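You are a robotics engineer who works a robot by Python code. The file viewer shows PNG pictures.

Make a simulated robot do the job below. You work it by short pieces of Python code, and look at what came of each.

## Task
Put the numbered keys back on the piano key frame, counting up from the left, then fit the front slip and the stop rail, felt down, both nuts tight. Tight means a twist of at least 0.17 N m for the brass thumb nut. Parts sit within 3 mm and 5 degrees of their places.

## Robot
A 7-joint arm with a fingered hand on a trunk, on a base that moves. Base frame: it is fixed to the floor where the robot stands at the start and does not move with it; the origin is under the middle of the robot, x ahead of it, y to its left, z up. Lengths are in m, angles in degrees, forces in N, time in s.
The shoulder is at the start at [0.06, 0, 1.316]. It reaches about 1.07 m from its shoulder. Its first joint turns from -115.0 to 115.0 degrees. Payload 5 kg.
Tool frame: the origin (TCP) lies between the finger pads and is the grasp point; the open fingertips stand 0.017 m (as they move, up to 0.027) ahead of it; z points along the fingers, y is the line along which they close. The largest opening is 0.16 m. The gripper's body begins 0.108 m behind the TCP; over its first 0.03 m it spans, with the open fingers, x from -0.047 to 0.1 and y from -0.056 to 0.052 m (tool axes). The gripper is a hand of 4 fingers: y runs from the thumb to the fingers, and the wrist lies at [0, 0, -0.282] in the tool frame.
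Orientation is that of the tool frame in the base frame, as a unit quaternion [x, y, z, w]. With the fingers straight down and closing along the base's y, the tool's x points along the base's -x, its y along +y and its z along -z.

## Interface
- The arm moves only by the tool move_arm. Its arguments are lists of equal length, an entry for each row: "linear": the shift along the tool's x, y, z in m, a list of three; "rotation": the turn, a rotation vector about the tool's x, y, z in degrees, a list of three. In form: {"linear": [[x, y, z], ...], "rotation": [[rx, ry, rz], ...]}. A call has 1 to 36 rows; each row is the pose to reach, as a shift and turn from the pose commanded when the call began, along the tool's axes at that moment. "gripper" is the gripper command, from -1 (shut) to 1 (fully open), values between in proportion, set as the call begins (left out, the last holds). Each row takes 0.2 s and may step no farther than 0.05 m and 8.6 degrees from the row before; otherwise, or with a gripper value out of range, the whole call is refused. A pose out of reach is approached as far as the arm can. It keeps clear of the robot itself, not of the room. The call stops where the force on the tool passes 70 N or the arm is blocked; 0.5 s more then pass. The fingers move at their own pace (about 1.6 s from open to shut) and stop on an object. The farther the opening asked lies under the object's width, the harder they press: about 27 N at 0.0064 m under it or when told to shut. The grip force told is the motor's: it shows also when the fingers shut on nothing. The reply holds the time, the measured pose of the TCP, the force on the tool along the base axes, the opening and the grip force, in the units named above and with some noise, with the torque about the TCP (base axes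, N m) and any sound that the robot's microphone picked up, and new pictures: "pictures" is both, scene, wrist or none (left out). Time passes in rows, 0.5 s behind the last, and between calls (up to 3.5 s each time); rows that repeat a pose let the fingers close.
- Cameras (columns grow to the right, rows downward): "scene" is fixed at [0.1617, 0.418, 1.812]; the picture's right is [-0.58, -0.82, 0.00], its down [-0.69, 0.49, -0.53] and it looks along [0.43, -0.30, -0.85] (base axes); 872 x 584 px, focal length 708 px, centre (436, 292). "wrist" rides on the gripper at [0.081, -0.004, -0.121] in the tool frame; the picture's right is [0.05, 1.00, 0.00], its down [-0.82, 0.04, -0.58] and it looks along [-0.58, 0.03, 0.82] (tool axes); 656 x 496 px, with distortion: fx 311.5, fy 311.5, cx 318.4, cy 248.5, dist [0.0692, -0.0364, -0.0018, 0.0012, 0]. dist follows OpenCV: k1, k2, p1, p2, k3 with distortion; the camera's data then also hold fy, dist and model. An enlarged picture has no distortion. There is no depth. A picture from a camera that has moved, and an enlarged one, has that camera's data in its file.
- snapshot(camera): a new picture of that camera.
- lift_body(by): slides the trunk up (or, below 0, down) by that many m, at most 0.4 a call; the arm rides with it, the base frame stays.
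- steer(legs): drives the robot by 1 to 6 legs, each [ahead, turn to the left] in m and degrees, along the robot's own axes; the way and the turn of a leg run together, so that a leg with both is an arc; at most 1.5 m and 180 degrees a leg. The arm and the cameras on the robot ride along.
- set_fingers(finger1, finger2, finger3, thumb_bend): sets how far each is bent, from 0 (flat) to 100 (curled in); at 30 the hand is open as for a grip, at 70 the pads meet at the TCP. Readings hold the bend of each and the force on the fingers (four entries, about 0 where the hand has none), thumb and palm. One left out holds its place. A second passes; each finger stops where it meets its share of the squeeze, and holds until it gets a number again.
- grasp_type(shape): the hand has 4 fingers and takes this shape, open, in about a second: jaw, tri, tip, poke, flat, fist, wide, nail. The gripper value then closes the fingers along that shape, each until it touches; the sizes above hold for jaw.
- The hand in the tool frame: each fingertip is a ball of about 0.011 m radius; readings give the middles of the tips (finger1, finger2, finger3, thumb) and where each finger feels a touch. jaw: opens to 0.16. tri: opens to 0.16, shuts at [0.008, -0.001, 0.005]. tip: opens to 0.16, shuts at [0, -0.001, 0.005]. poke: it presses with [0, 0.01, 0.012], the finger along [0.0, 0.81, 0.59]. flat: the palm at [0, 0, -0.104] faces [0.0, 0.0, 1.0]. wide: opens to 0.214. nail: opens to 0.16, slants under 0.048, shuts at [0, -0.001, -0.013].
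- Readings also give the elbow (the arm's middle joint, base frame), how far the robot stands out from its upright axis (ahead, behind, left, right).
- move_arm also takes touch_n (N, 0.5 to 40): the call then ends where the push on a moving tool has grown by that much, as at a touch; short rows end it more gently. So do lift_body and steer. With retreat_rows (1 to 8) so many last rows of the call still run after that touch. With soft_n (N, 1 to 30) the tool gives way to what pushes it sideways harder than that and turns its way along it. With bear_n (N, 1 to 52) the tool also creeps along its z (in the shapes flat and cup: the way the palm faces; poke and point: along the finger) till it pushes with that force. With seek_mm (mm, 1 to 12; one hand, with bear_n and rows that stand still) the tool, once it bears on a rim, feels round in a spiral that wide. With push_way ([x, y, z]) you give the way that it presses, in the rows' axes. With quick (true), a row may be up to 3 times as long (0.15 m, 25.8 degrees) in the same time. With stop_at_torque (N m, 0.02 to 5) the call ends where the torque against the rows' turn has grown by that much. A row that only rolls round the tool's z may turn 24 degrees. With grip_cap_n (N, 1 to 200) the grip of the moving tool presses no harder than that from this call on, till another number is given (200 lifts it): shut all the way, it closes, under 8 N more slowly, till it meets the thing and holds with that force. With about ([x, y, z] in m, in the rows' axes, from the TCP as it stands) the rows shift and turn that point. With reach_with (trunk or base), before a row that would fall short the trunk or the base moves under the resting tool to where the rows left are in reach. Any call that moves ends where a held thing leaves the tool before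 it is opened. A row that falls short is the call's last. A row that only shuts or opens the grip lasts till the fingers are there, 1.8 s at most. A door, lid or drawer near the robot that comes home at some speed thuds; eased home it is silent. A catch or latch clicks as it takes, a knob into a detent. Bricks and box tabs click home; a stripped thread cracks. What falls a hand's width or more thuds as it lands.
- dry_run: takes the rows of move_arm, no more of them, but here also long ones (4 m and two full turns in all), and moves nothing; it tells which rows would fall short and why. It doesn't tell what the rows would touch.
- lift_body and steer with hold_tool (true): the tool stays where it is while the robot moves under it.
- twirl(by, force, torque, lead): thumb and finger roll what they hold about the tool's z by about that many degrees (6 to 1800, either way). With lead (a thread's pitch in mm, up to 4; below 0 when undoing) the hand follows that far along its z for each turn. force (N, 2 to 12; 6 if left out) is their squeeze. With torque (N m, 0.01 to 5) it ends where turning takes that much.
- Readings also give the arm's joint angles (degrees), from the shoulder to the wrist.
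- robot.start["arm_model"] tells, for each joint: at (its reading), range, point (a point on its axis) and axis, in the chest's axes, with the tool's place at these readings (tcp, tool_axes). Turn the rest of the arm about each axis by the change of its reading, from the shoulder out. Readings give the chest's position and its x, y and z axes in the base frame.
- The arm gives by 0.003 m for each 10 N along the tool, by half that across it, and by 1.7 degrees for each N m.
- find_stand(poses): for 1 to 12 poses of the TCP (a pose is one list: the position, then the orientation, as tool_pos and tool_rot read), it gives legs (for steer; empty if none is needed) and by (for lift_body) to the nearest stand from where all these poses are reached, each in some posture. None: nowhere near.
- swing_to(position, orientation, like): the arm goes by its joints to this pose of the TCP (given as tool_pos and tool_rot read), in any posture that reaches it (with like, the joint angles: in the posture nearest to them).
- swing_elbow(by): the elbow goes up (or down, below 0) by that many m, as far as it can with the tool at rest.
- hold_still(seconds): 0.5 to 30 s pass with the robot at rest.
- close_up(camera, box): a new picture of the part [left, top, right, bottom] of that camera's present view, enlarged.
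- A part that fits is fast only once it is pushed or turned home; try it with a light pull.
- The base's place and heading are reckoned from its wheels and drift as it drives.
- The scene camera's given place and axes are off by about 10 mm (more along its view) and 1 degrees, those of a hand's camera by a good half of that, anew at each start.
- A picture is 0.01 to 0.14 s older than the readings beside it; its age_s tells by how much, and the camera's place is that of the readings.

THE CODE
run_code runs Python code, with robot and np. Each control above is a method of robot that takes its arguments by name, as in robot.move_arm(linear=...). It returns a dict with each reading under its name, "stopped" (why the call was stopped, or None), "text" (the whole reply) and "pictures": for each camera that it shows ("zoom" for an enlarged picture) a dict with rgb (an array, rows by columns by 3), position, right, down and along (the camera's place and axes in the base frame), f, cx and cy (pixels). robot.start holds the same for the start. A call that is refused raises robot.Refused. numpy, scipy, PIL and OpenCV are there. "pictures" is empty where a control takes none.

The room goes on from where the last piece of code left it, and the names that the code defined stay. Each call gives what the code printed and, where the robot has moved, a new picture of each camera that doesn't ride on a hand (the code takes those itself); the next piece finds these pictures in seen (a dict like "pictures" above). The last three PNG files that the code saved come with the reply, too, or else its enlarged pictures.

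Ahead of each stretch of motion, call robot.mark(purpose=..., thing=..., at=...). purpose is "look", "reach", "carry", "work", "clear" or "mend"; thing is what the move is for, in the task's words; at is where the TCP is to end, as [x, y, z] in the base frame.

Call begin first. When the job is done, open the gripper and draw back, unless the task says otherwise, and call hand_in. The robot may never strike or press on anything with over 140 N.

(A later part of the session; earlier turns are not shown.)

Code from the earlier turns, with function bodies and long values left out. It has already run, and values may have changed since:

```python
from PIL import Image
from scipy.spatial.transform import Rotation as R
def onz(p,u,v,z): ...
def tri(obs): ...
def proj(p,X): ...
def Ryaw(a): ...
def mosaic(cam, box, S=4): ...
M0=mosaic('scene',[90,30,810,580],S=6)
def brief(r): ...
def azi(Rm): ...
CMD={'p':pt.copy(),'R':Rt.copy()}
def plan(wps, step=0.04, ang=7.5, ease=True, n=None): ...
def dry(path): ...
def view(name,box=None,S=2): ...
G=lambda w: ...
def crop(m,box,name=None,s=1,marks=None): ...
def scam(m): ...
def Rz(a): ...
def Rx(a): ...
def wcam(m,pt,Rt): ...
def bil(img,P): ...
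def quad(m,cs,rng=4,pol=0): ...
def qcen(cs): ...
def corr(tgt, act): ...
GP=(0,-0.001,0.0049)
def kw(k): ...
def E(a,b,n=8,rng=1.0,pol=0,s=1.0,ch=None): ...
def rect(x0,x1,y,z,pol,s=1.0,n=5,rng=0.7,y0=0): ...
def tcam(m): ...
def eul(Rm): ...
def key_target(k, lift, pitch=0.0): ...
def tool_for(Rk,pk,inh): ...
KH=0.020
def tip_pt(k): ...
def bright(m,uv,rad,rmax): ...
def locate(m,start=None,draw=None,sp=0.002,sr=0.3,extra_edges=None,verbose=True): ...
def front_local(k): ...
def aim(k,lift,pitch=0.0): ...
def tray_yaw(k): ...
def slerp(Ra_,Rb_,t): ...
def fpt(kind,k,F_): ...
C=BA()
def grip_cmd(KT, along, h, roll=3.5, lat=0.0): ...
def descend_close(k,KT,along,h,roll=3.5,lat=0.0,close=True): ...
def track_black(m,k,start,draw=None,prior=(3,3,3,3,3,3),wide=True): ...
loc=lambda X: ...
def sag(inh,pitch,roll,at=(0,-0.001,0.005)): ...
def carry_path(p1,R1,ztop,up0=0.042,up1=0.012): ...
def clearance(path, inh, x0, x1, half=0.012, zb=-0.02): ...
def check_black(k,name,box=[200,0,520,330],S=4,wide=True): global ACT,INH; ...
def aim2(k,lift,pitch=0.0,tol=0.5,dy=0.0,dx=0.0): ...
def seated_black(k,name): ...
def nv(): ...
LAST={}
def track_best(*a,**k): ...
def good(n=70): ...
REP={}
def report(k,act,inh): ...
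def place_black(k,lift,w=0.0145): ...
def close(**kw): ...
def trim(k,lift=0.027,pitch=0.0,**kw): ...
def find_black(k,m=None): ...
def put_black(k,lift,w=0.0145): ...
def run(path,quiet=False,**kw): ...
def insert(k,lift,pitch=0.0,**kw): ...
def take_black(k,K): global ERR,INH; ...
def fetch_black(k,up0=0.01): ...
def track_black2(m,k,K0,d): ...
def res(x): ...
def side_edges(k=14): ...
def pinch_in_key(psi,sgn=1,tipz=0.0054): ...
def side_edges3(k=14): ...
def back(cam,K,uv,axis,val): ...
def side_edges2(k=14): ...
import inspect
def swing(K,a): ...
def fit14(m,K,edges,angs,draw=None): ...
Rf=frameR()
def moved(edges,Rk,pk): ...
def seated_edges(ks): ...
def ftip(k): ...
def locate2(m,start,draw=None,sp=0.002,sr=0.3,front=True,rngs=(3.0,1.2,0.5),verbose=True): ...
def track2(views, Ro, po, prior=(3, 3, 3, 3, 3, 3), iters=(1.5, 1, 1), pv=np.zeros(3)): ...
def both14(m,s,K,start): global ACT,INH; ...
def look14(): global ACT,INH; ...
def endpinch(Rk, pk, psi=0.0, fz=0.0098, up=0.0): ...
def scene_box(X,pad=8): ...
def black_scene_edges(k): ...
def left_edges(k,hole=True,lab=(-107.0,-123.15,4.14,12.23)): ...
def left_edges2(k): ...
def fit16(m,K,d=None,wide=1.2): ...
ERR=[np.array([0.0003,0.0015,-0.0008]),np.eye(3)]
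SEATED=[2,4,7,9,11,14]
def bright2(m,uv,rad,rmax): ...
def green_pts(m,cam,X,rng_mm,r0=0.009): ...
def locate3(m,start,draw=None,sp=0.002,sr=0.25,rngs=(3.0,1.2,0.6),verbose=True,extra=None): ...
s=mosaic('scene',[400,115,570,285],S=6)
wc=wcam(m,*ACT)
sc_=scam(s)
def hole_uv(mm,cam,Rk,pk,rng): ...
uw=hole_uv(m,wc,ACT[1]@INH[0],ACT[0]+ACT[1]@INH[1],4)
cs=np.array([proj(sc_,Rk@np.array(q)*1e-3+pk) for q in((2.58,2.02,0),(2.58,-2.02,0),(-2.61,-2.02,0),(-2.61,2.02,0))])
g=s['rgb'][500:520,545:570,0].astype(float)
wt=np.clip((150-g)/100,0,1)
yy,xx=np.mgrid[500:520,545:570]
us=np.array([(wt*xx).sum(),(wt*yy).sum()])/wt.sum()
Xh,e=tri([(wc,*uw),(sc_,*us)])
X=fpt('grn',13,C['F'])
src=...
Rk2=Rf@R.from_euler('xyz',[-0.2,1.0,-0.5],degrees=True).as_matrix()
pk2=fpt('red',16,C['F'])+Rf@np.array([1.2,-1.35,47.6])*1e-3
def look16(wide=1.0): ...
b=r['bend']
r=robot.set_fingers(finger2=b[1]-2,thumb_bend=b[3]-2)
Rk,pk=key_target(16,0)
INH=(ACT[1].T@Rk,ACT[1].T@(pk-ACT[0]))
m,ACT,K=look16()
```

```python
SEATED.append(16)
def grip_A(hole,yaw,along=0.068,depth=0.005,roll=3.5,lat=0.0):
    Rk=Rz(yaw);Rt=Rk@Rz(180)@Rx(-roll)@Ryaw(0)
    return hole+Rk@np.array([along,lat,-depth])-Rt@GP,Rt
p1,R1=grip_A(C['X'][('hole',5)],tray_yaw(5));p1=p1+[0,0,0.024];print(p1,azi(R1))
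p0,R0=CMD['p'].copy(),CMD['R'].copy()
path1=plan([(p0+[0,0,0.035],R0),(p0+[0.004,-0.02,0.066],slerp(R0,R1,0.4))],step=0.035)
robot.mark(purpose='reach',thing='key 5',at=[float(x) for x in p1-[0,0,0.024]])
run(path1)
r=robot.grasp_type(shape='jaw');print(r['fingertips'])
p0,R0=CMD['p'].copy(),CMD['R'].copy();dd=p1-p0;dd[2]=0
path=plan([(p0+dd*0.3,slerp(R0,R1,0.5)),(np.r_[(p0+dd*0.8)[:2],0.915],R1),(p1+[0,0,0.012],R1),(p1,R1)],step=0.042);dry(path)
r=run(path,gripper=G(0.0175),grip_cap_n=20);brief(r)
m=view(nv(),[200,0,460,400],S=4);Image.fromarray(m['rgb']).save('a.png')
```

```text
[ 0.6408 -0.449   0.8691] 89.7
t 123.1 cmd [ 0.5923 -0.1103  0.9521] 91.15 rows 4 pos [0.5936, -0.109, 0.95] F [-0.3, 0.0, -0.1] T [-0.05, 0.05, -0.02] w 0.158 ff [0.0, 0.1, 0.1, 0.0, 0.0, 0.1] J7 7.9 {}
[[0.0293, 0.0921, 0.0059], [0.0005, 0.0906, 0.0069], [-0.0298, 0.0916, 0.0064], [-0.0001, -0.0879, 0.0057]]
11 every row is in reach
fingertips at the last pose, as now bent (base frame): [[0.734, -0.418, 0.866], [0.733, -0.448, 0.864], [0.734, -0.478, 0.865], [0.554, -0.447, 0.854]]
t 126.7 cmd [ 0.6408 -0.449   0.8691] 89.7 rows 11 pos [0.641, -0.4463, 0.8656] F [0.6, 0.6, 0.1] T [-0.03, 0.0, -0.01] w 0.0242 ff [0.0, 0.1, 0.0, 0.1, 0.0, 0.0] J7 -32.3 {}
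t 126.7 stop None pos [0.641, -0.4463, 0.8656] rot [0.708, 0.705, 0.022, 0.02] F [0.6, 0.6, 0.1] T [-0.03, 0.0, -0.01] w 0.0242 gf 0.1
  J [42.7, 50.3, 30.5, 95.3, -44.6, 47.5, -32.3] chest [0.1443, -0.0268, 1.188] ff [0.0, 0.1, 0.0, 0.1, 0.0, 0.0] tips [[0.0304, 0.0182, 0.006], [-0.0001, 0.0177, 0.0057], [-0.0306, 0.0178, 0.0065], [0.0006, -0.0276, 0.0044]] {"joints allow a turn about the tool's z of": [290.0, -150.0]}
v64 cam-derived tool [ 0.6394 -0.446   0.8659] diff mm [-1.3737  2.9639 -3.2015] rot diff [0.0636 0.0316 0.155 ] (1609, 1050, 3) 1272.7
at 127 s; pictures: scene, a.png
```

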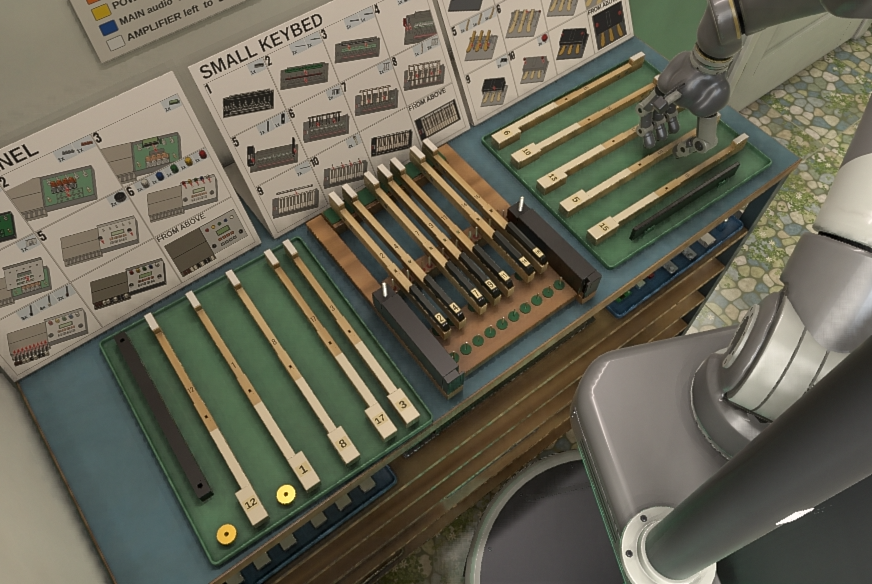

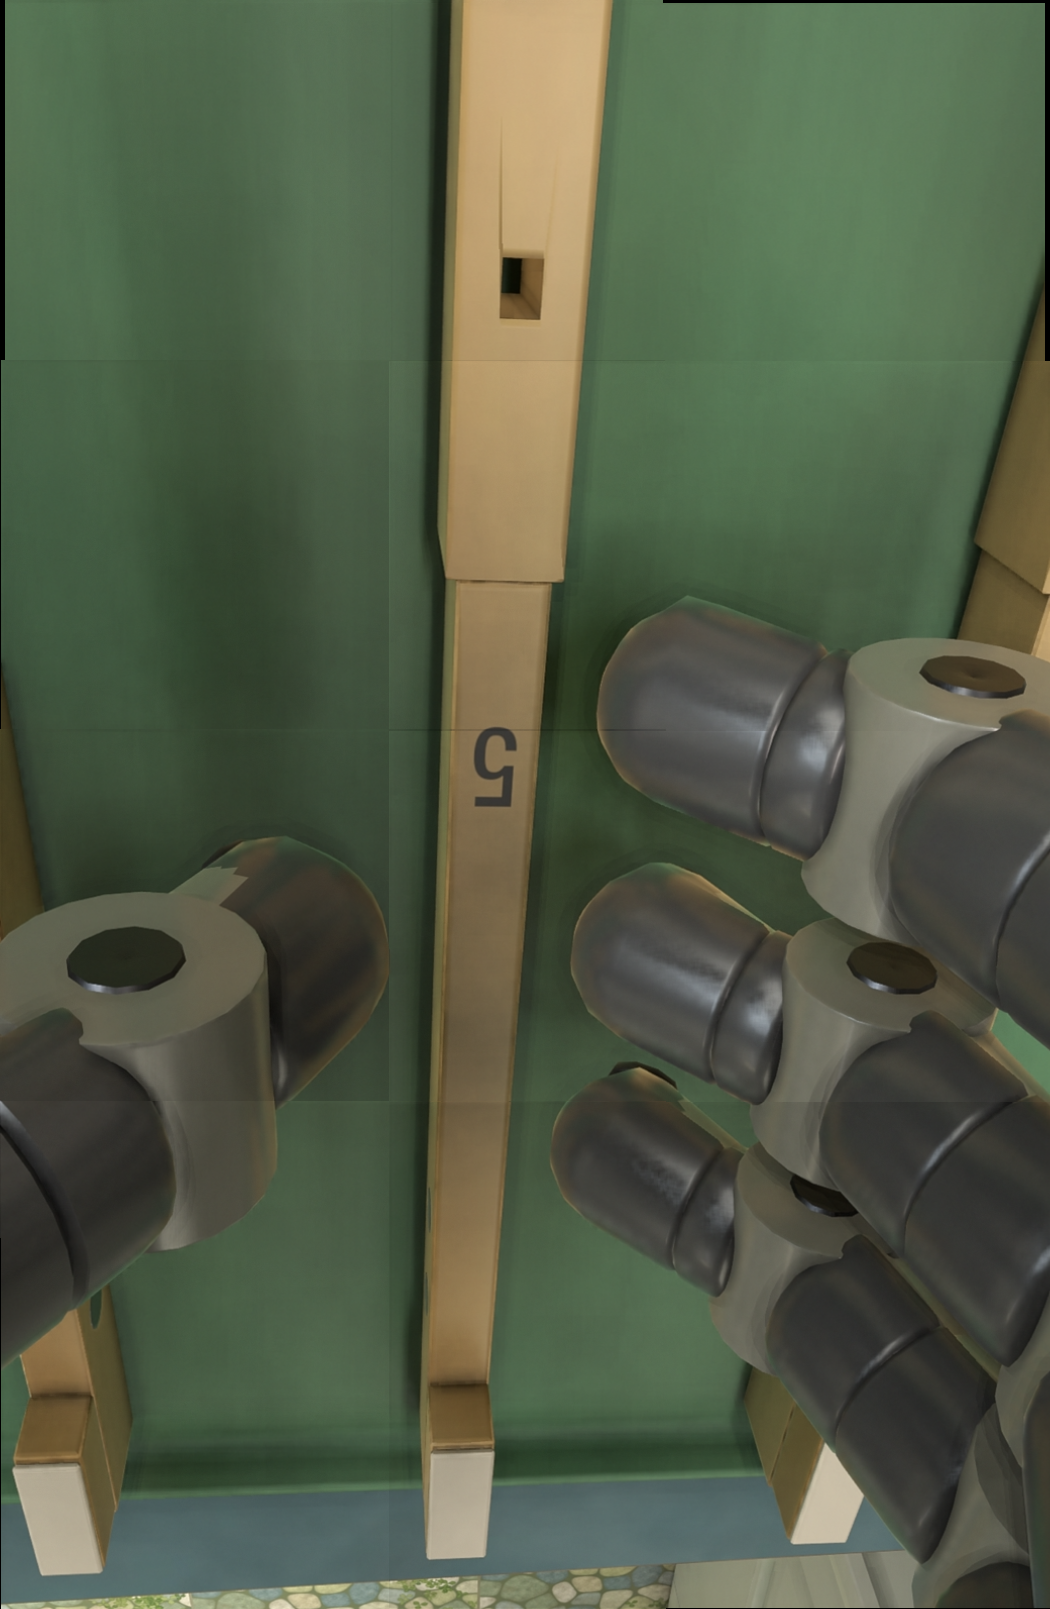

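```python
pt=np.array([0.640,-0.4462,0.8657]);wc=wcam(m,pt,CMD['R'])
h5=C['X'][('hole',5)]
cs=quad(m,np.array([[501,257],[544,258],[541,320],[500,319]]),rng=3,pol=-1);print(cs)
Xh=onz(wc,*qcen(cs),h5[2]);print(Xh,h5);pt=pt+(h5-Xh);wc=wcam(m,pt,CMD['R'])
cb=quad(m,np.array([[431,1451],[493,1451],[485,1556],[427,1558]]),rng=3,pol=1);print(cb)
sm=C['cams']['M0'] if 'rgb' in C['cams']['M0'] else None
sc0=scam(M0);Kf=(Rz(-90.3),h5)
U=np.array([proj(sc0,Kf[0]@np.array(q)*1e-3+h5) for q in((166,5.15,13),(166,-5.15,13),(196,-5.15,13),(196,5.15,13))]);print(U)
crop(M0,[*(U.mean(0)-90),*(U.mean(0)+90)],'a.png',s=5,marks=U)
for c in cs: print('hole',back(wc,Kf,c,2,0))
for c in cb: print('block',back(wc,Kf,c,2,13))
for c in ((446,578),(564,580),(456,584),(551,585),(431,1385),(489,1385)): print(c,back(wc,Kf,c,2,0))
```

```text
[[501.9436 257.0371]
 [544.0986 258.1866]
 [539.8488 319.6203]
 [498.5813 318.0817]]
[ 0.6392 -0.3805  0.8452] [ 0.6404 -0.381   0.8452]
[[ 430.7366 1453.8655]
 [ 494.146  1451.3518]
 [ 484.8254 1556.6803]
 [ 426.1077 1559.0946]]
[[3703.7928  530.9436]
 [3728.8626  551.1825]
 [3797.7184  510.0185]
 [3772.5926  490.0575]]
hole [-2.55   -1.9916  0.    ]
hole [-2.6225  2.0294  0.    ]
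hole [2.5839 2.0181 0.    ]
hole [ 2.6076 -2.0179  0.    ]
block [165.2991  -4.9088  13.    ]
block [165.2015   5.4215  13.    ]
block [195.7942   5.4474  13.    ]
block [195.7946  -4.9312  13.    ]
(446, 578) [27.8518 -6.298   0.    ]
(564, 580) [27.7361  6.5833  0.    ]
(456, 584) [28.472  -5.1903  0.    ]
(551, 585) [28.3161  5.2006  0.    ]
(431, 1385) [164.6937  -4.3482   0.    ]
(489, 1385) [165.1483   5.5961   0.    ]
at 127 s; pictures: a.png
```

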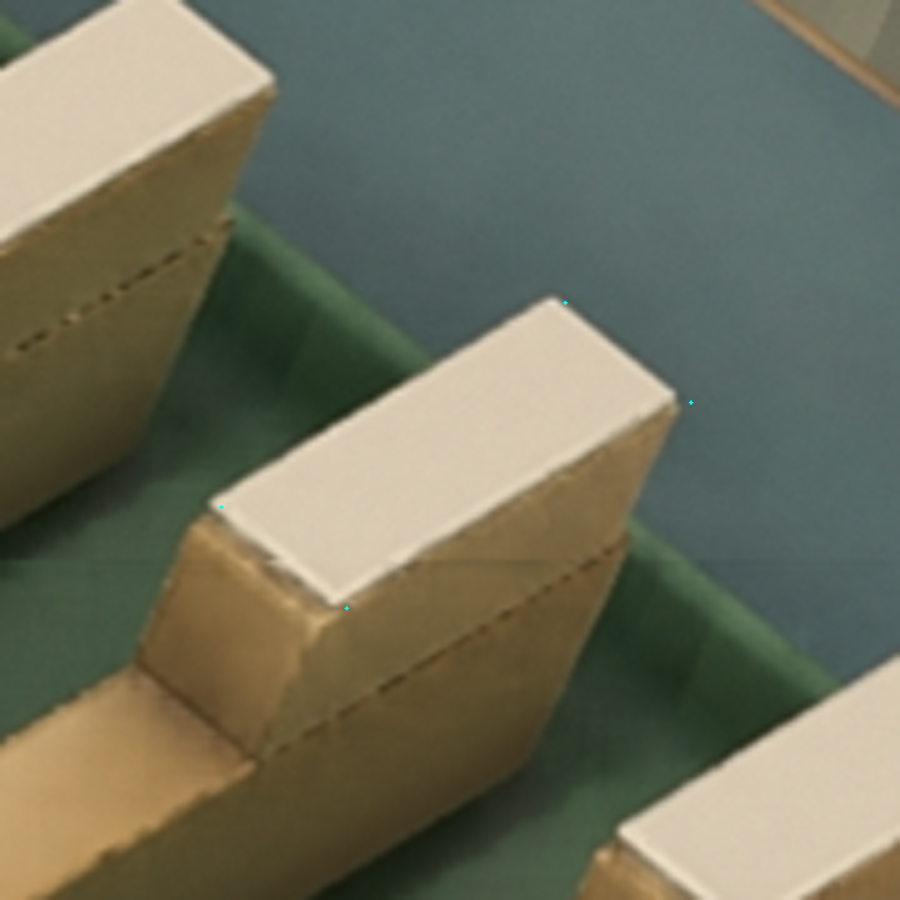

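```python
def white_edges(k):
    w=kw(k)/2
    e=rect(2.6,-2.59,2.02,0,-1,rng=0.6)+rect(195.7,165.4,5.17,13,1,1.0,rng=0.9)
    e+=[E((-16,w,0),(28,w,0),14,0.7,0,1.0),E((-16,-w,-0.3),(28,-w,-0.3),10,0.4,0,2.0),E((28.1,-5,0),(28.1,5,0),5,0.6,0,2),
        E((28,5.15,0),(48,5.15,0),4,0.7,0,1.2),E((100,5.15,0),(165,5.15,0),6,0.7,0,1.2),
        E((-16,-w,-20),(28,-w,-20),12,0.45,0,2.0),E((2.2,-2.0,-20),(-2.2,-2.0,-20),0,0.5,0,0.8),E((-2.2,2.02,-20),(2.2,2.02,-20),5,0.5,0,0.8)]
    return [q for q in e if q[2]>0]
def track_white(m,k,start,draw=None,prior=(2,2,2,3,3,3),span=(1.2,1.2),N=1):
    offs=[(x*span[0],y*span[1],0) for x in range(-N,N+1) for y in range(-N,N+1)]
    Rb,pb,inf=track_best(m,tcam(m),white_edges(k),*start,offs,prior=prior,draw=draw,iters=(1.5,1,1),pv=np.array([0.068,0,0]))
    g=Rb.T@(GP-pb)*1e3
    print('key',k,'in tool',(pb*1e3).round(2),eul(Ryaw(180).T@Rb).round(2),'inl %.2f n %d'%(inf['inl'],inf['n']),'sd',inf['sd'],'| grip point in key',g.round(2));LAST['g']=g
    return Rb,pb
Kt=(CMD['R'].T@Rz(-90.25),CMD['R'].T@(h5-pt));d=m['rgb'].copy()
K=track_white(m,5,Kt,d);Image.fromarray(d[:,300:700]).save('a.png');print(eul(CMD['R']@K[0]),CMD['p']+CMD['R']@K[1])
```

```text
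key 5 in tool [65.62 -2.34 21.18] [-3.6  -0.23  0.06] inl 1.00 n 95 sd [0.07 0.06 0.01 0.03 0.02 0.13] | grip point in key [65.68  0.27 16.07]
[ -0.0992  -0.2341 -90.2546] [ 0.6401 -0.3833  0.8479]
at 127 s; pictures: a.png
```

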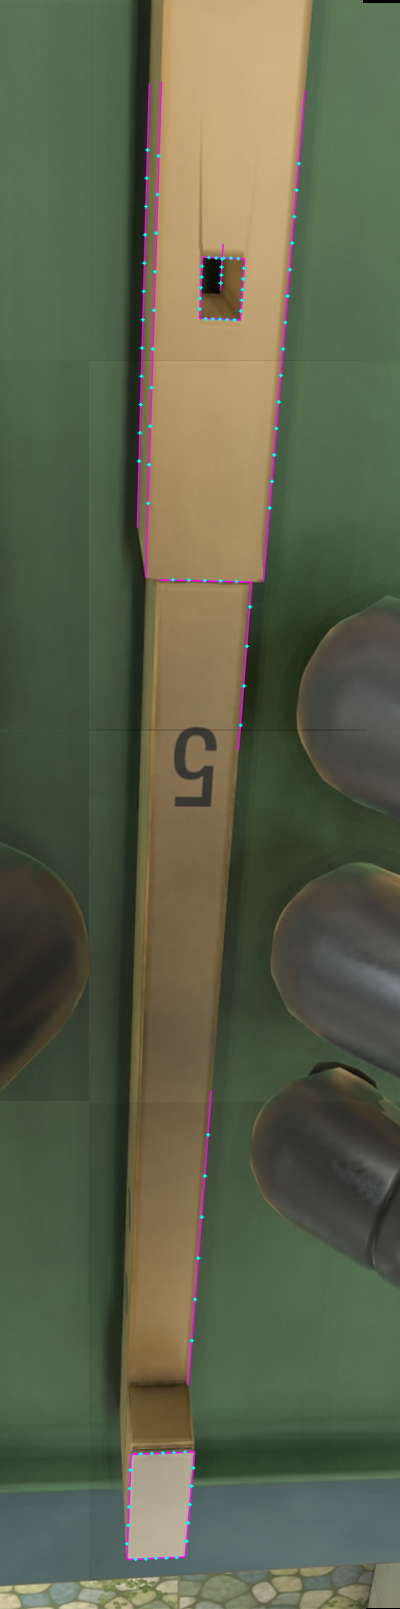

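```python
WB=[250,0,400,400]
def descend_white(k,KT,along=0.068,depth=0.005,lat=0.0,roll=3.5):
    pk=CMD['p']+CMD['R']@KT[1];Rk=CMD['R']@KT[0];yaw=eul(Rk)[2]
    pc,Rc=grip_A(pk,yaw,along,depth,roll,lat);dz=CMD['p'][2]-pc[2];print('shift',(pc-CMD['p'])*1e3)
    r=run([(pc+[0,0,dz*0.62],Rc),(pc+[0,0,dz*0.2],Rc),(pc,Rc)],touch_n=4)
    return (CMD['R'].T@Rk,CMD['R'].T@(pk-CMD['p'])),r
K,r=descend_white(5,K);print(r['fingertips'])
m=view(nv(),WB,S=4);d0=m['rgb'].copy();K=track_white(m,5,K,d0)
assert r['stopped'] is None and abs(LAST['g'][2]+5)<1.5 and abs(LAST['g'][1])<2.5
r=close();print(r['fingertips'],r['touch'])
m=view(nv(),WB,S=4);d1=m['rgb'].copy();K=track_white(m,5,K,d1);Image.fromarray(np.hstack([d0,d1])).save('a.png')
```

```text
shift [ -0.3065  -2.3795 -21.3349]
t 128.0 cmd [ 0.6405 -0.4513  0.8478] 89.75 rows 3 pos [0.6407, -0.4501, 0.8447] F [0.9, 0.8, -0.6] T [-0.02, 0.0, -0.02] w 0.0169 ff [0.0, 0.0, 0.0, 0.0, 0.1, 0.0] J7 -31.4 {}
[[0.03, 0.0186, 0.0057], [-0.0002, 0.0192, 0.0055], [-0.0306, 0.019, 0.0058], [0.0001, -0.0208, 0.0043]]
v65 cam-derived tool [ 0.6383 -0.4493  0.8441] diff mm [-2.137   2.0692 -3.6908] rot diff [0.2198 0.051  0.0894] (1601, 662, 3) 1265.0
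key 5 in tool [68.64  0.4  -0.7 ] [-3.62 -0.22  0.05] inl 1.00 n 84 sd [0.07 0.08 0.02 0.03 0.02 0.13] | grip point in key [68.62 -1.08 -5.95]
t 129.3 cmd [ 0.6405 -0.4513  0.8478] 89.75 rows 2 pos [0.6407, -0.4499, 0.8448] F [0.0, 0.1, -0.1] T [0.01, 0.0, -0.02] w 0.0055 ff [6.6, 5.3, 5.9, 0.0, 17.9, 0.1] J7 -31.4 {'mean force': [0.32, -0.15, 0.24]}
[[0.0299, 0.0137, 0.0076], [0.0006, 0.0125, 0.0063], [-0.0301, 0.0129, 0.0063], [-0.0005, -0.0148, 0.0039]] [[0.0294, 0.0048, 0.0057], [-0.0004, 0.0042, 0.0044], [-0.03, 0.0058, 0.0056], [-0.0005, -0.006, 0.0051]]
v66 cam-derived tool [ 0.6384 -0.4491  0.8442] diff mm [-2.0935  2.2648 -3.5841] rot diff [0.2196 0.0151 0.0666] (1601, 662, 3) 1265.0
key 5 in tool [68.62 -0.83 -0.91] [-5.03 -0.18  0.13] inl 0.98 n 82 sd [0.07 0.08 0.02 0.03 0.03 0.13] | grip point in key [68.6   0.21 -6.03]
at 129 s; pictures: scene, a.png
```

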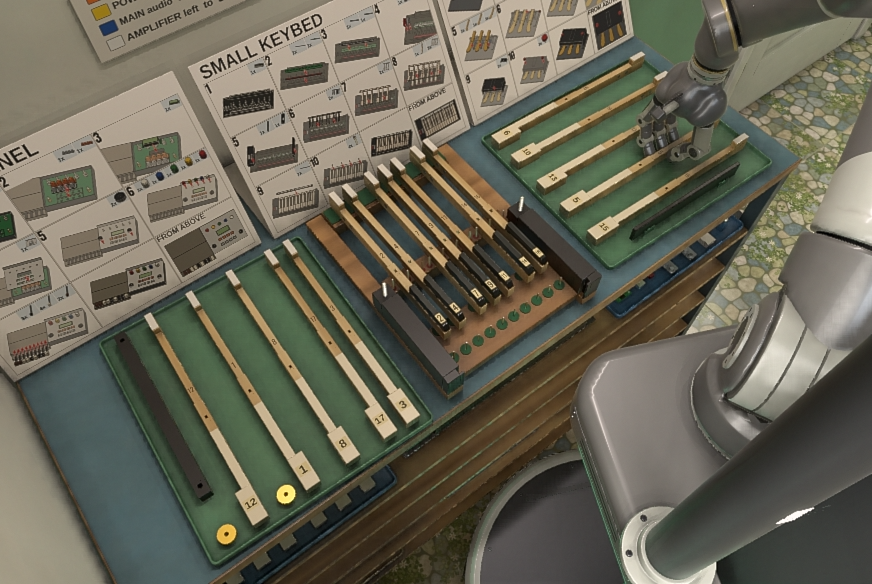

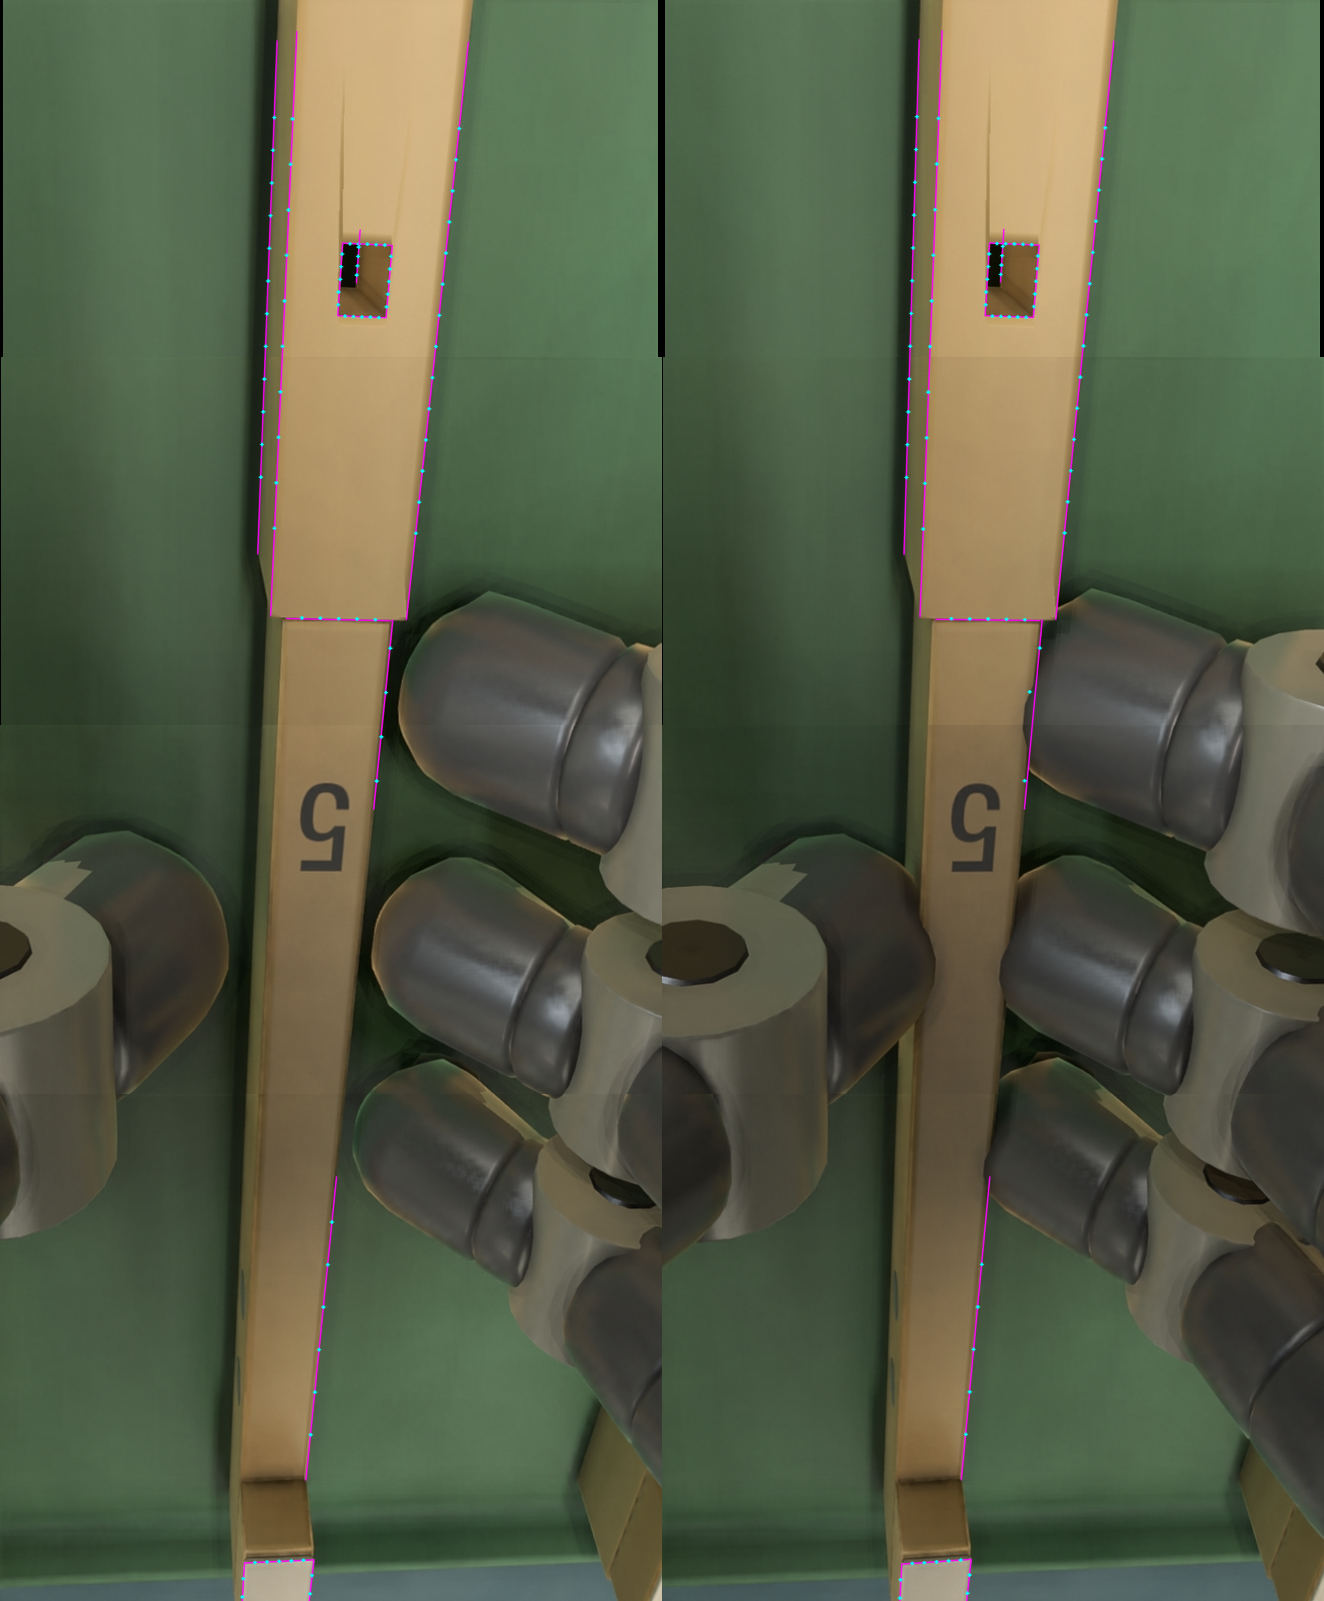

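```python
WB=[250,0,400,430];FB=[170,0,490,430]
def check_white(k,N=1,box=None,draw='b.png'):
    global INH,ACT
    m=view(nv(),box or FB,S=4);d=m['rgb'].copy()
    ACT=locate3(m,(CMD['p']+ERR[0],ERR[1]@CMD['R']),draw=d)
    INH=track_white(m,k,INH,d,N=N)
    ERR[:]=[ACT[0]-CMD['p'],ACT[1]@CMD['R'].T];print('err',(ERR[0]*1e3).round(2),eul(ERR[1]).round(2))
    report(k,ACT,INH)
    if draw: Image.fromarray(d).save(draw)
    return m,d
def carry_white(k,K,err,hover=0.0345,ztop=0.952):
    global INH
    INH=sag(K,-0.3,0.0);ERR[:]=[np.array(err)*1e-3,np.eye(3)]
    ph,Rh=aim(k,hover)
    path=[(CMD['p']+[0,0,0.007],CMD['R'])]+carry_path(ph,Rh,ztop,up1=0.010);assert clearance(path,INH,-0.173,0.196,0.012)>0.008
    robot.mark(purpose='carry',thing='key %d'%k,at=[float(x) for x in ph-[0,0,0.02]])
    return run(path)
r=carry_white(5,K,(0.3,1.2,-2.3))
m,d=check_white(5)
```

```text
stud gap 23.1 mm, board gap 73 mm
t 133.6 cmd [0.7436 0.0654 0.9109] -178.45 rows 19 pos [0.7446, 0.0684, 0.9095] F [-0.8, 0.2, -0.5] T [-0.03, 0.0, 0.03] w 0.0052 ff [6.5, 5.8, 6.6, 0.0, 18.9, 0.1] J7 -64.7 {}
v67 cam-derived tool [0.7448 0.0676 0.9087] diff mm [ 1.2029  2.1773 -2.1709] rot diff [ 0.3861 -0.2356 -0.1352] (1732, 1293, 3) 1277.3
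locate: tips 0 med 9.00 felts 0 mean,sd None d [0. 0. 0.] [0. 0. 0.] sd [0.25 0.25 0.25] [2. 2. 2.]
key 5 in tool [68.71 -0.73  0.15] [-5.48 -0.9   0.04] inl 0.96 n 89 sd [0.11 0.05 0.02 0.02 0.02 0.11] | grip point in key [68.63  0.24 -5.83]
err [ 0.3  1.2 -2.3] [0. 0. 0.]
>>> key 5 hole bottom vs pin [ 0.08  0.04 33.81] front vs pin [ 0.09  0.41 32.72] roll,pitch,yaw [-0.45 -0.41 -0.14]
at 134 s; pictures: scene, b.png
```

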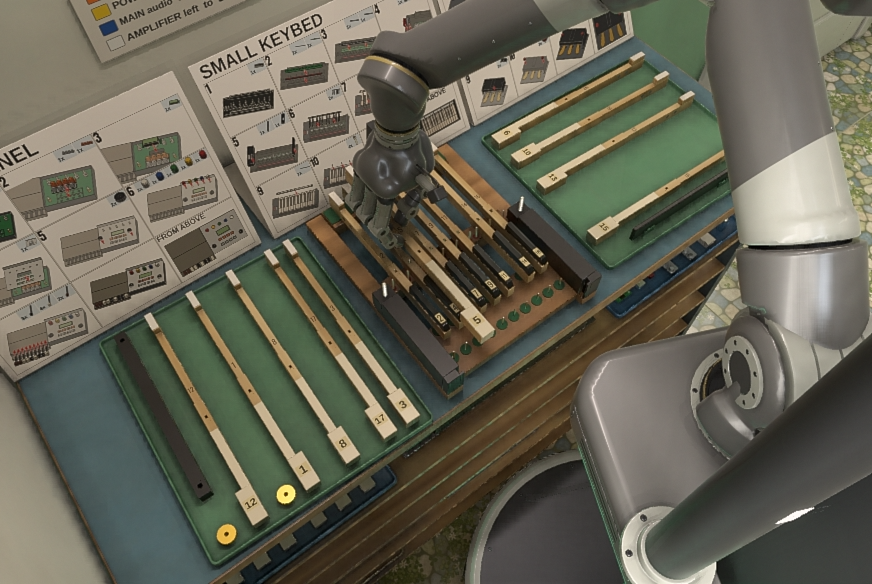

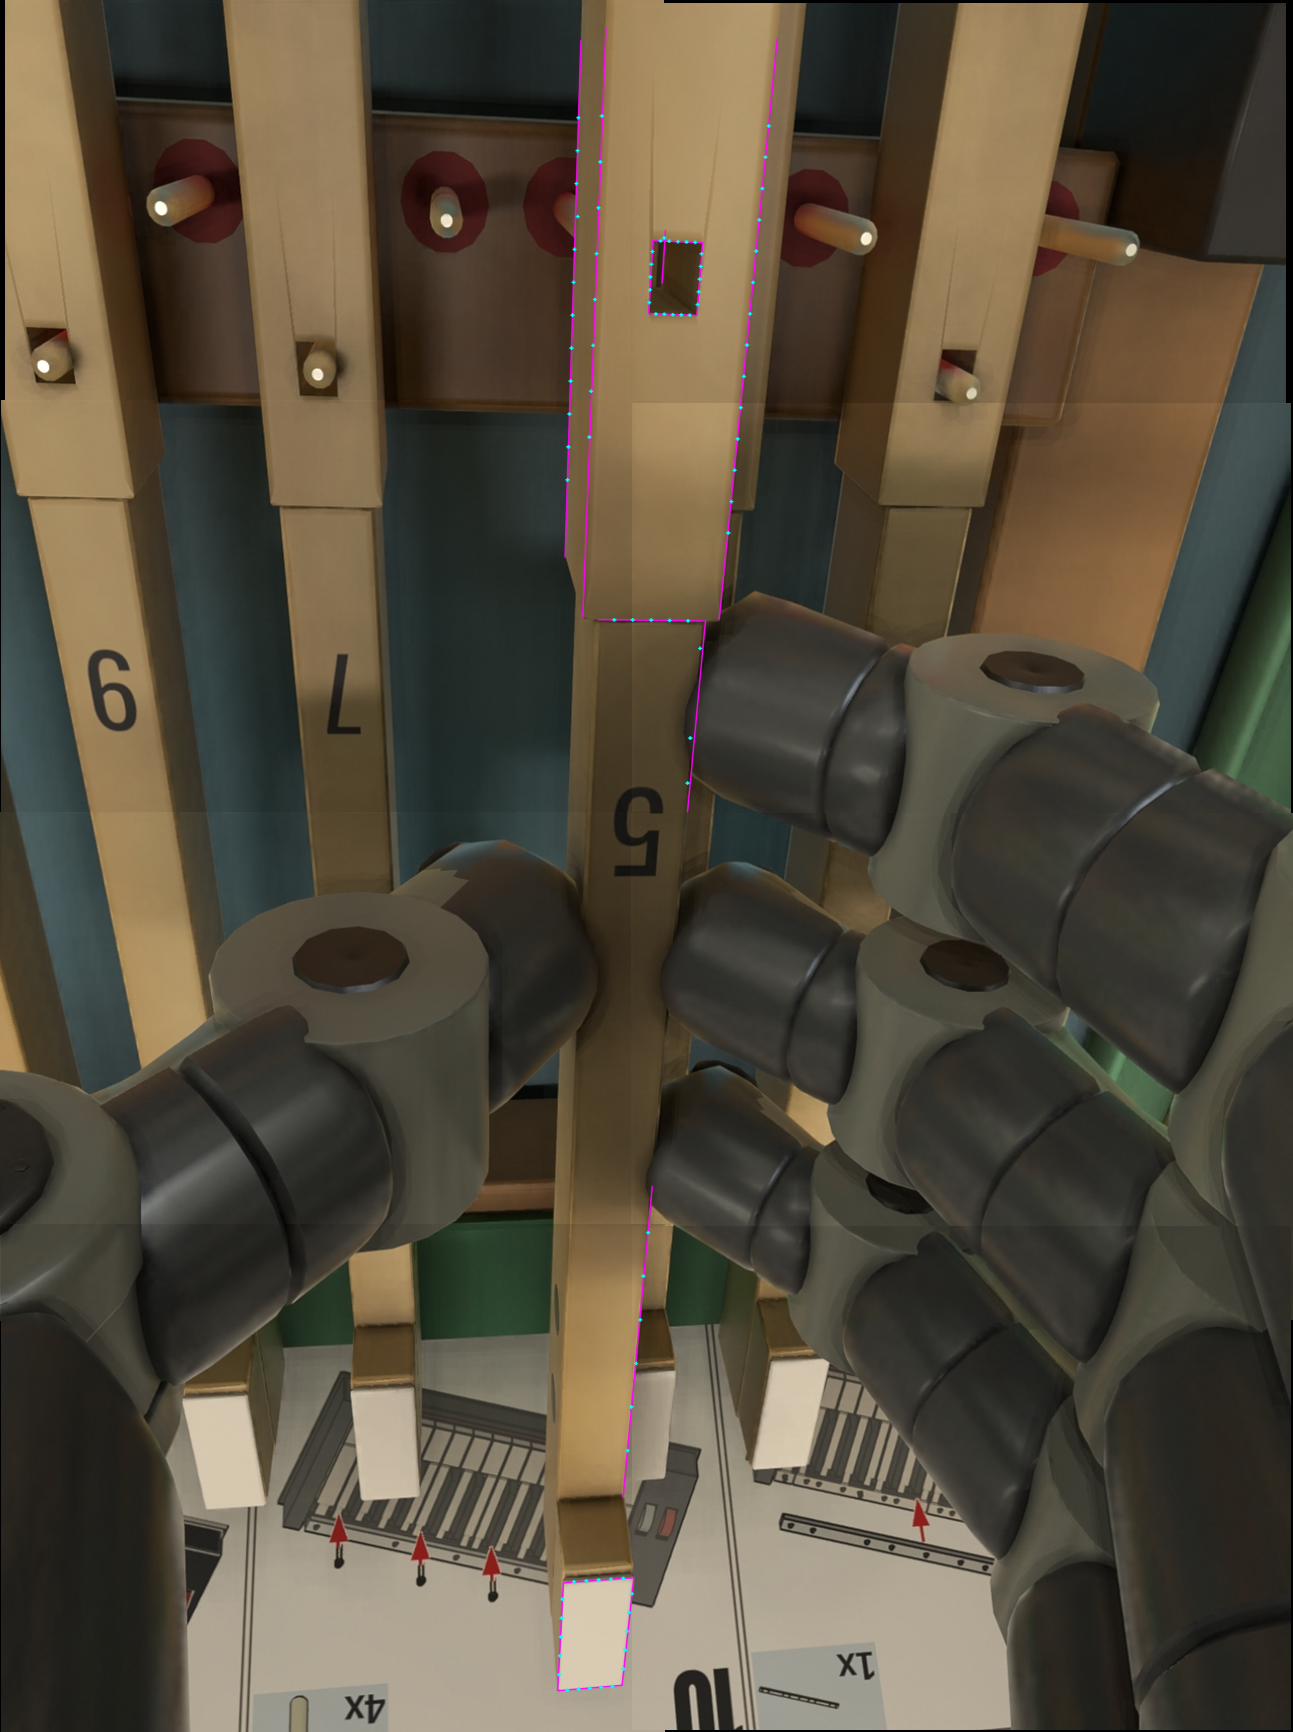

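```python
_b2=bright2
def bright2(m,uv,rad,rmax):
    q=bright(m,uv,rad,rmax)
    return q if q is not None else _b2(m,uv,rad,rmax)
d=m['rgb'].copy()
ACT=locate3(m,(CMD['p']+[0.001,0.0025,-0.002],CMD['R']),draw=d,rngs=(4,1.5,0.8));report(5,ACT,INH)
print((ACT[0]-CMD['p'])*1e3,eul(ACT[1]@CMD['R'].T))
A1=locate(m,start=ACT);report(5,A1,INH)
Image.fromarray(d[:500]).save('a.png')
def white_scene_edges(k):
    w=kw(k)/2;yl,yr=head_y(k)
    return rect(2.6,-2.59,2.02,0,-1,rng=0.6)+[E((-24,w,1.2),(-24,-w,1.2),4,0.8,0,2),E((-30,-w,1.1),(-120,-w,1.1),10,0.8,0,1.5),E((-30,w,1.1),(-120,w,1.1),10,0.6,0,1.5),
       E((-122,yl,1.1),(-173,yl,1.1),8,0.8,0,1.5),E((-122,yr,1.1),(-173,yr,1.1),8,0.8,0,1.5),E((-173.5,yl,1.1),(-173.5,yr,1.1),6,0.8,0,1.5),E((-122,yl,-20),(-172,yl,-20),8,0.8,0,2)]
def head_y(k):
    c=front_local(k)[1]*1e3;return c+11.25,c-11.25
s=mosaic('scene',[370,190,540,360],S=6);ds=s['rgb'].copy()
Rk,pk,inf=track2([(s,scam(s),white_scene_edges(5),0.1,ds)],ACT[1]@INH[0],ACT[0]+ACT[1]@INH[1],prior=(0.3,0.3,1,1,1,0.3),iters=(2.5,1.5,1.2));print(inf)
report(5,(np.zeros(3),np.eye(3)),(Rk,pk));Image.fromarray(ds).save('b.png');print(head_y(5))
```

```text
locate: tips 7 med 0.15 felts 3 mean,sd [-0.27  0.3 ] d [ 0.36 -0.12 -0.11] [ 0.66  2.85 -0.12] sd [0.17 0.19 0.04] [0.1  0.11 0.24]
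>>> key 5 hole bottom vs pin [ 1.6   4.41 33.83] front vs pin [ 1.63  5.07 32.44] roll,pitch,yaw [-0.09 -0.54 -0.26]
[ 1.6578  5.3514 -2.1214] [ 0.3603 -0.1201 -0.1118]
locate: tips 6 felts 3 tip rms 0.15 felt mean,rms -0.3 0.43 d [ 0.06 -0.1   0.01] [-0.05 -0.02  0.1 ] sd [0.12 0.16 0.03] [0.09 0.08 0.2 ]
>>> key 5 hole bottom vs pin [ 1.58  4.39 33.81] front vs pin [ 1.61  5.03 32.17] roll,pitch,yaw [-0.04 -0.64 -0.25]
{'inl': 1.0, 'n': 70, 'per': [(70, 70)], 'sd': array([0.27, 0.11, 0.05, 0.16, 0.12, 0.29]), 'd': array([ 0.82,  0.41, -0.03,  0.09, -0.33,  0.01])}
>>> key 5 hole bottom vs pin [ 1.54  4.37 33.85] front vs pin [ 1.57  5.1  33.59] roll,pitch,yaw [ 0.73 -0.12 -0.29]
(np.float64(15.991096488101128), np.float64(-6.508903511898872))
at 134 s; pictures: a.png, b.png
```

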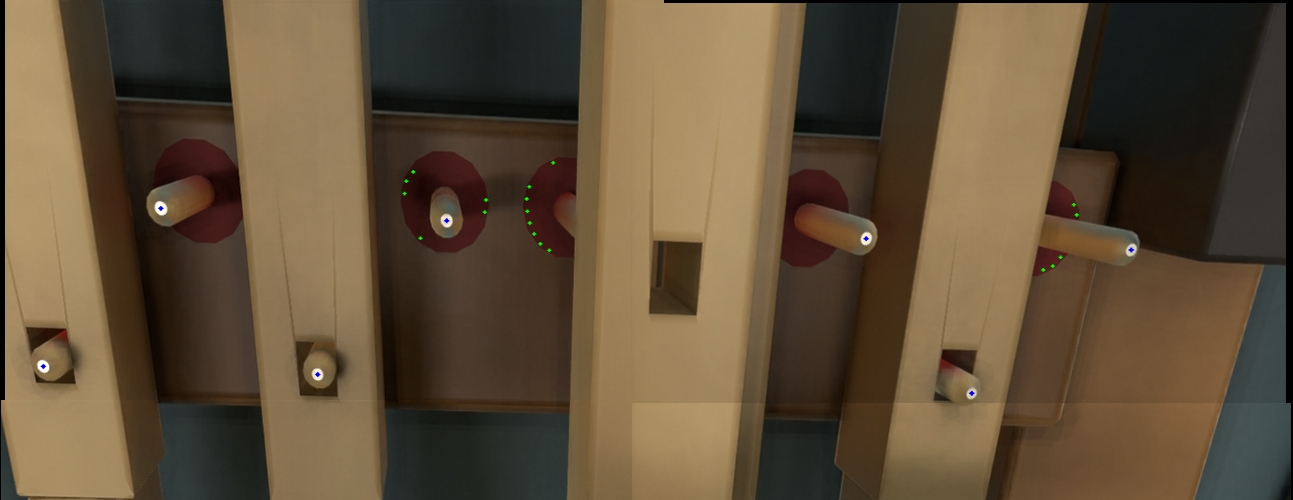

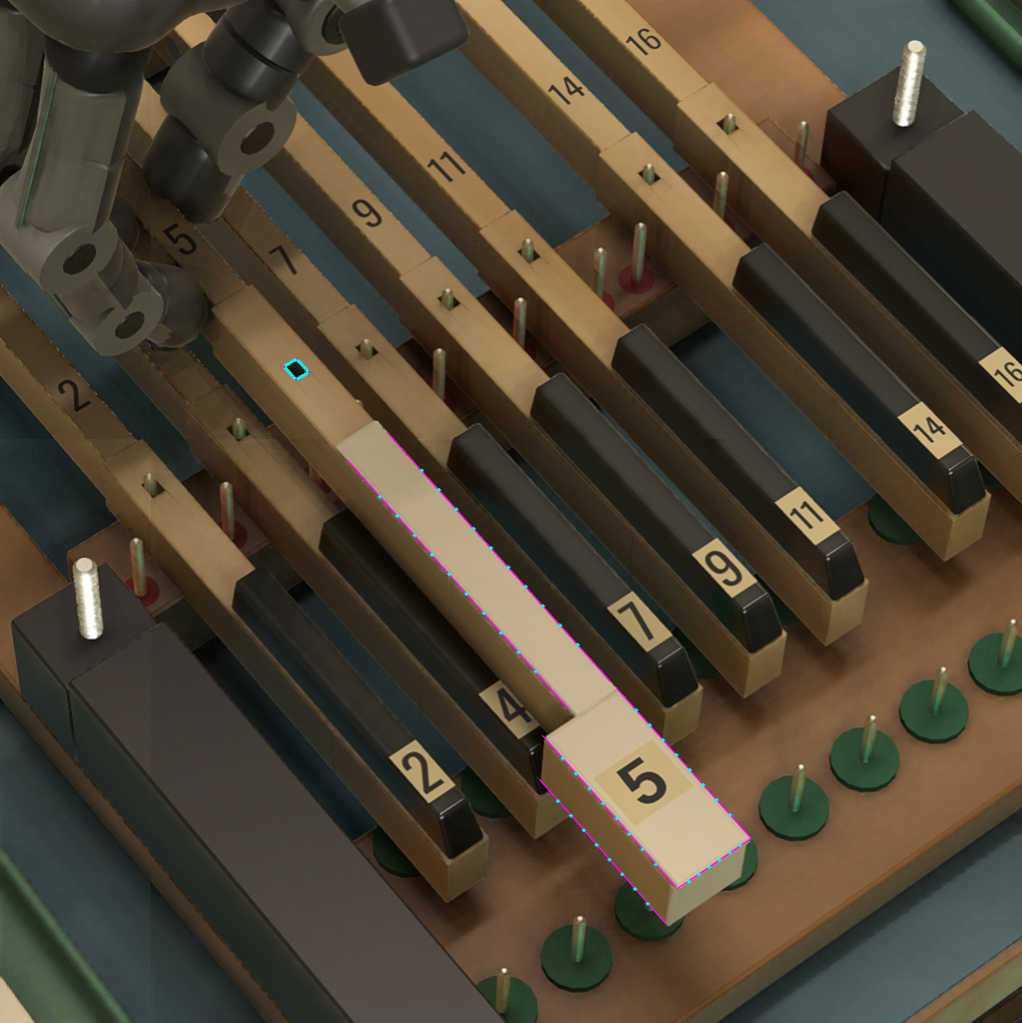

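```python
ERR[:]=[ACT[0]-CMD['p'],ACT[1]@CMD['R'].T]
def wpose(k,lift,pitch,dx=0.0,dy=0.0,tol=0.4):
    act=(CMD['p']+ERR[0],ERR[1]@CMD['R'])
    ro=np.clip(eul(Rf.T@act[1]@INH[0])[0],-tol,tol)
    Rk=Rf@R.from_euler('xyz',[ro,-pitch,0],degrees=True).as_matrix()
    b=np.array([dx-0.0001+max(0,0.025-lift)/2*np.tan(np.radians(pitch)),dy+0.004*np.radians(ro),lift])
    return corr(tool_for(Rk,fpt('red',k,C['F'])+Rf@b+Rk@[0,0,KH],INH),act)
def trim_white(k,lift=0.0275):
    pc,Rc=wpose(k,lift,0.3);p0=CMD['p']
    mid=p0+(pc-p0)*[0.85,0.85,0.2]
    return run([(mid,Rc),(pc,Rc)],touch_n=3)
def check_white(k,N=1,box=None,draw='b.png',scene=True,guess=None):
    global INH,ACT
    m=view(nv(),box or FB,S=4);d=m['rgb'].copy()
    st=(CMD['p']+ERR[0],ERR[1]@CMD['R']);best=None
    for o in ([(0,0,0)] if guess is None else guess):
        A=locate3(m,(st[0]+np.array(o)*1e-3,st[1]),rngs=(3.5,1.5,0.8),verbose=False);sc=m['loc']['tips']-3*min(m['loc']['tipmed'],2)
        if best is None or sc>best[0]: best=(sc,A)
    ACT=locate3(m,(best[1][0],st[1]),draw=d,rngs=(1.5,0.8));assert m['loc']['tips']>=4 and m['loc']['tipmed']<1.2
    INH=track_white(m,k,INH,d,N=N);good(55)
    ERR[:]=[ACT[0]-CMD['p'],ACT[1]@CMD['R'].T];print('err',(ERR[0]*1e3).round(2),eul(ERR[1]).round(2))
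    report(k,ACT,INH);rep=dict(REP)
    Image.fromarray(d).save('a.png')
    if scene:
        Rk,pk=ACT[1]@INH[0],ACT[0]+ACT[1]@INH[1]
        s=mosaic('scene',scene_box([pk+Rk@[-0.18,0.03,-0.03],pk+Rk@[-0.18,-0.03,0],pk+Rk@[0.03,0.03,0],pk+Rk@[0.03,-0.03,0]]),S=6);ds=s['rgb'].copy()
        R2,p2,inf=track2([(s,scam(s),white_scene_edges(k)[:-1],0.1,ds)],Rk,pk,prior=(0.05,0.3,1,1,1,0.3),iters=(2,1.5,1.2));print('scene',inf['per'],end=' ')
        report(k,(np.zeros(3),np.eye(3)),(R2,p2));Image.fromarray(ds).save('b.png');REP['s']=dict(REP);REP.update({q:rep[q] for q in 'bfe'})
    return m,d
r=trim_white(5)
m,d=check_white(5)
```

```text
t 134.4 cmd [0.7421 0.0613 0.9043] -178.19 rows 2 pos [0.7427, 0.0636, 0.9032] F [-0.8, -0.2, -1.7] T [0.02, -0.03, -0.01] w 0.0052 ff [6.5, 5.7, 6.7, 0.0, 19.0, 0.0] J7 -65.2 {}
v68 cam-derived tool [0.7442 0.0635 0.9018] diff mm [ 2.0884  2.2635 -2.424 ] rot diff [ 0.1235 -0.265   0.186 ] (1732, 1293, 3) 1277.3
locate: tips 8 med 0.10 felts 1 mean,sd [0.21 0.39] d [-0.18 -0.05  0.25] [-0.   -0.    0.01] sd [0.17 0.21 0.04] [0.09 0.08 0.24]
key 5 in tool [68.72 -0.73  0.07] [-5.4  -0.86  0.06] inl 0.93 n 92 sd [0.09 0.05 0.02 0.02 0.02 0.11] | grip point in key [68.64  0.22 -5.87]
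err [ 0.74  3.69 -1.83] [ 0.18 -0.17  0.14]
>>> key 5 hole bottom vs pin [-1.06 -1.98 27.82] front vs pin [-1.08 -2.68 27.  ] roll,pitch,yaw [-0.2  -0.31  0.27]
scene [(62, 62)] >>> key 5 hole bottom vs pin [-1.14 -2.16 27.75] front vs pin [-1.16 -2.8  28.11] roll,pitch,yaw [-0.19  0.14  0.25]
at 134 s; pictures: scene, a.png, b.png
```

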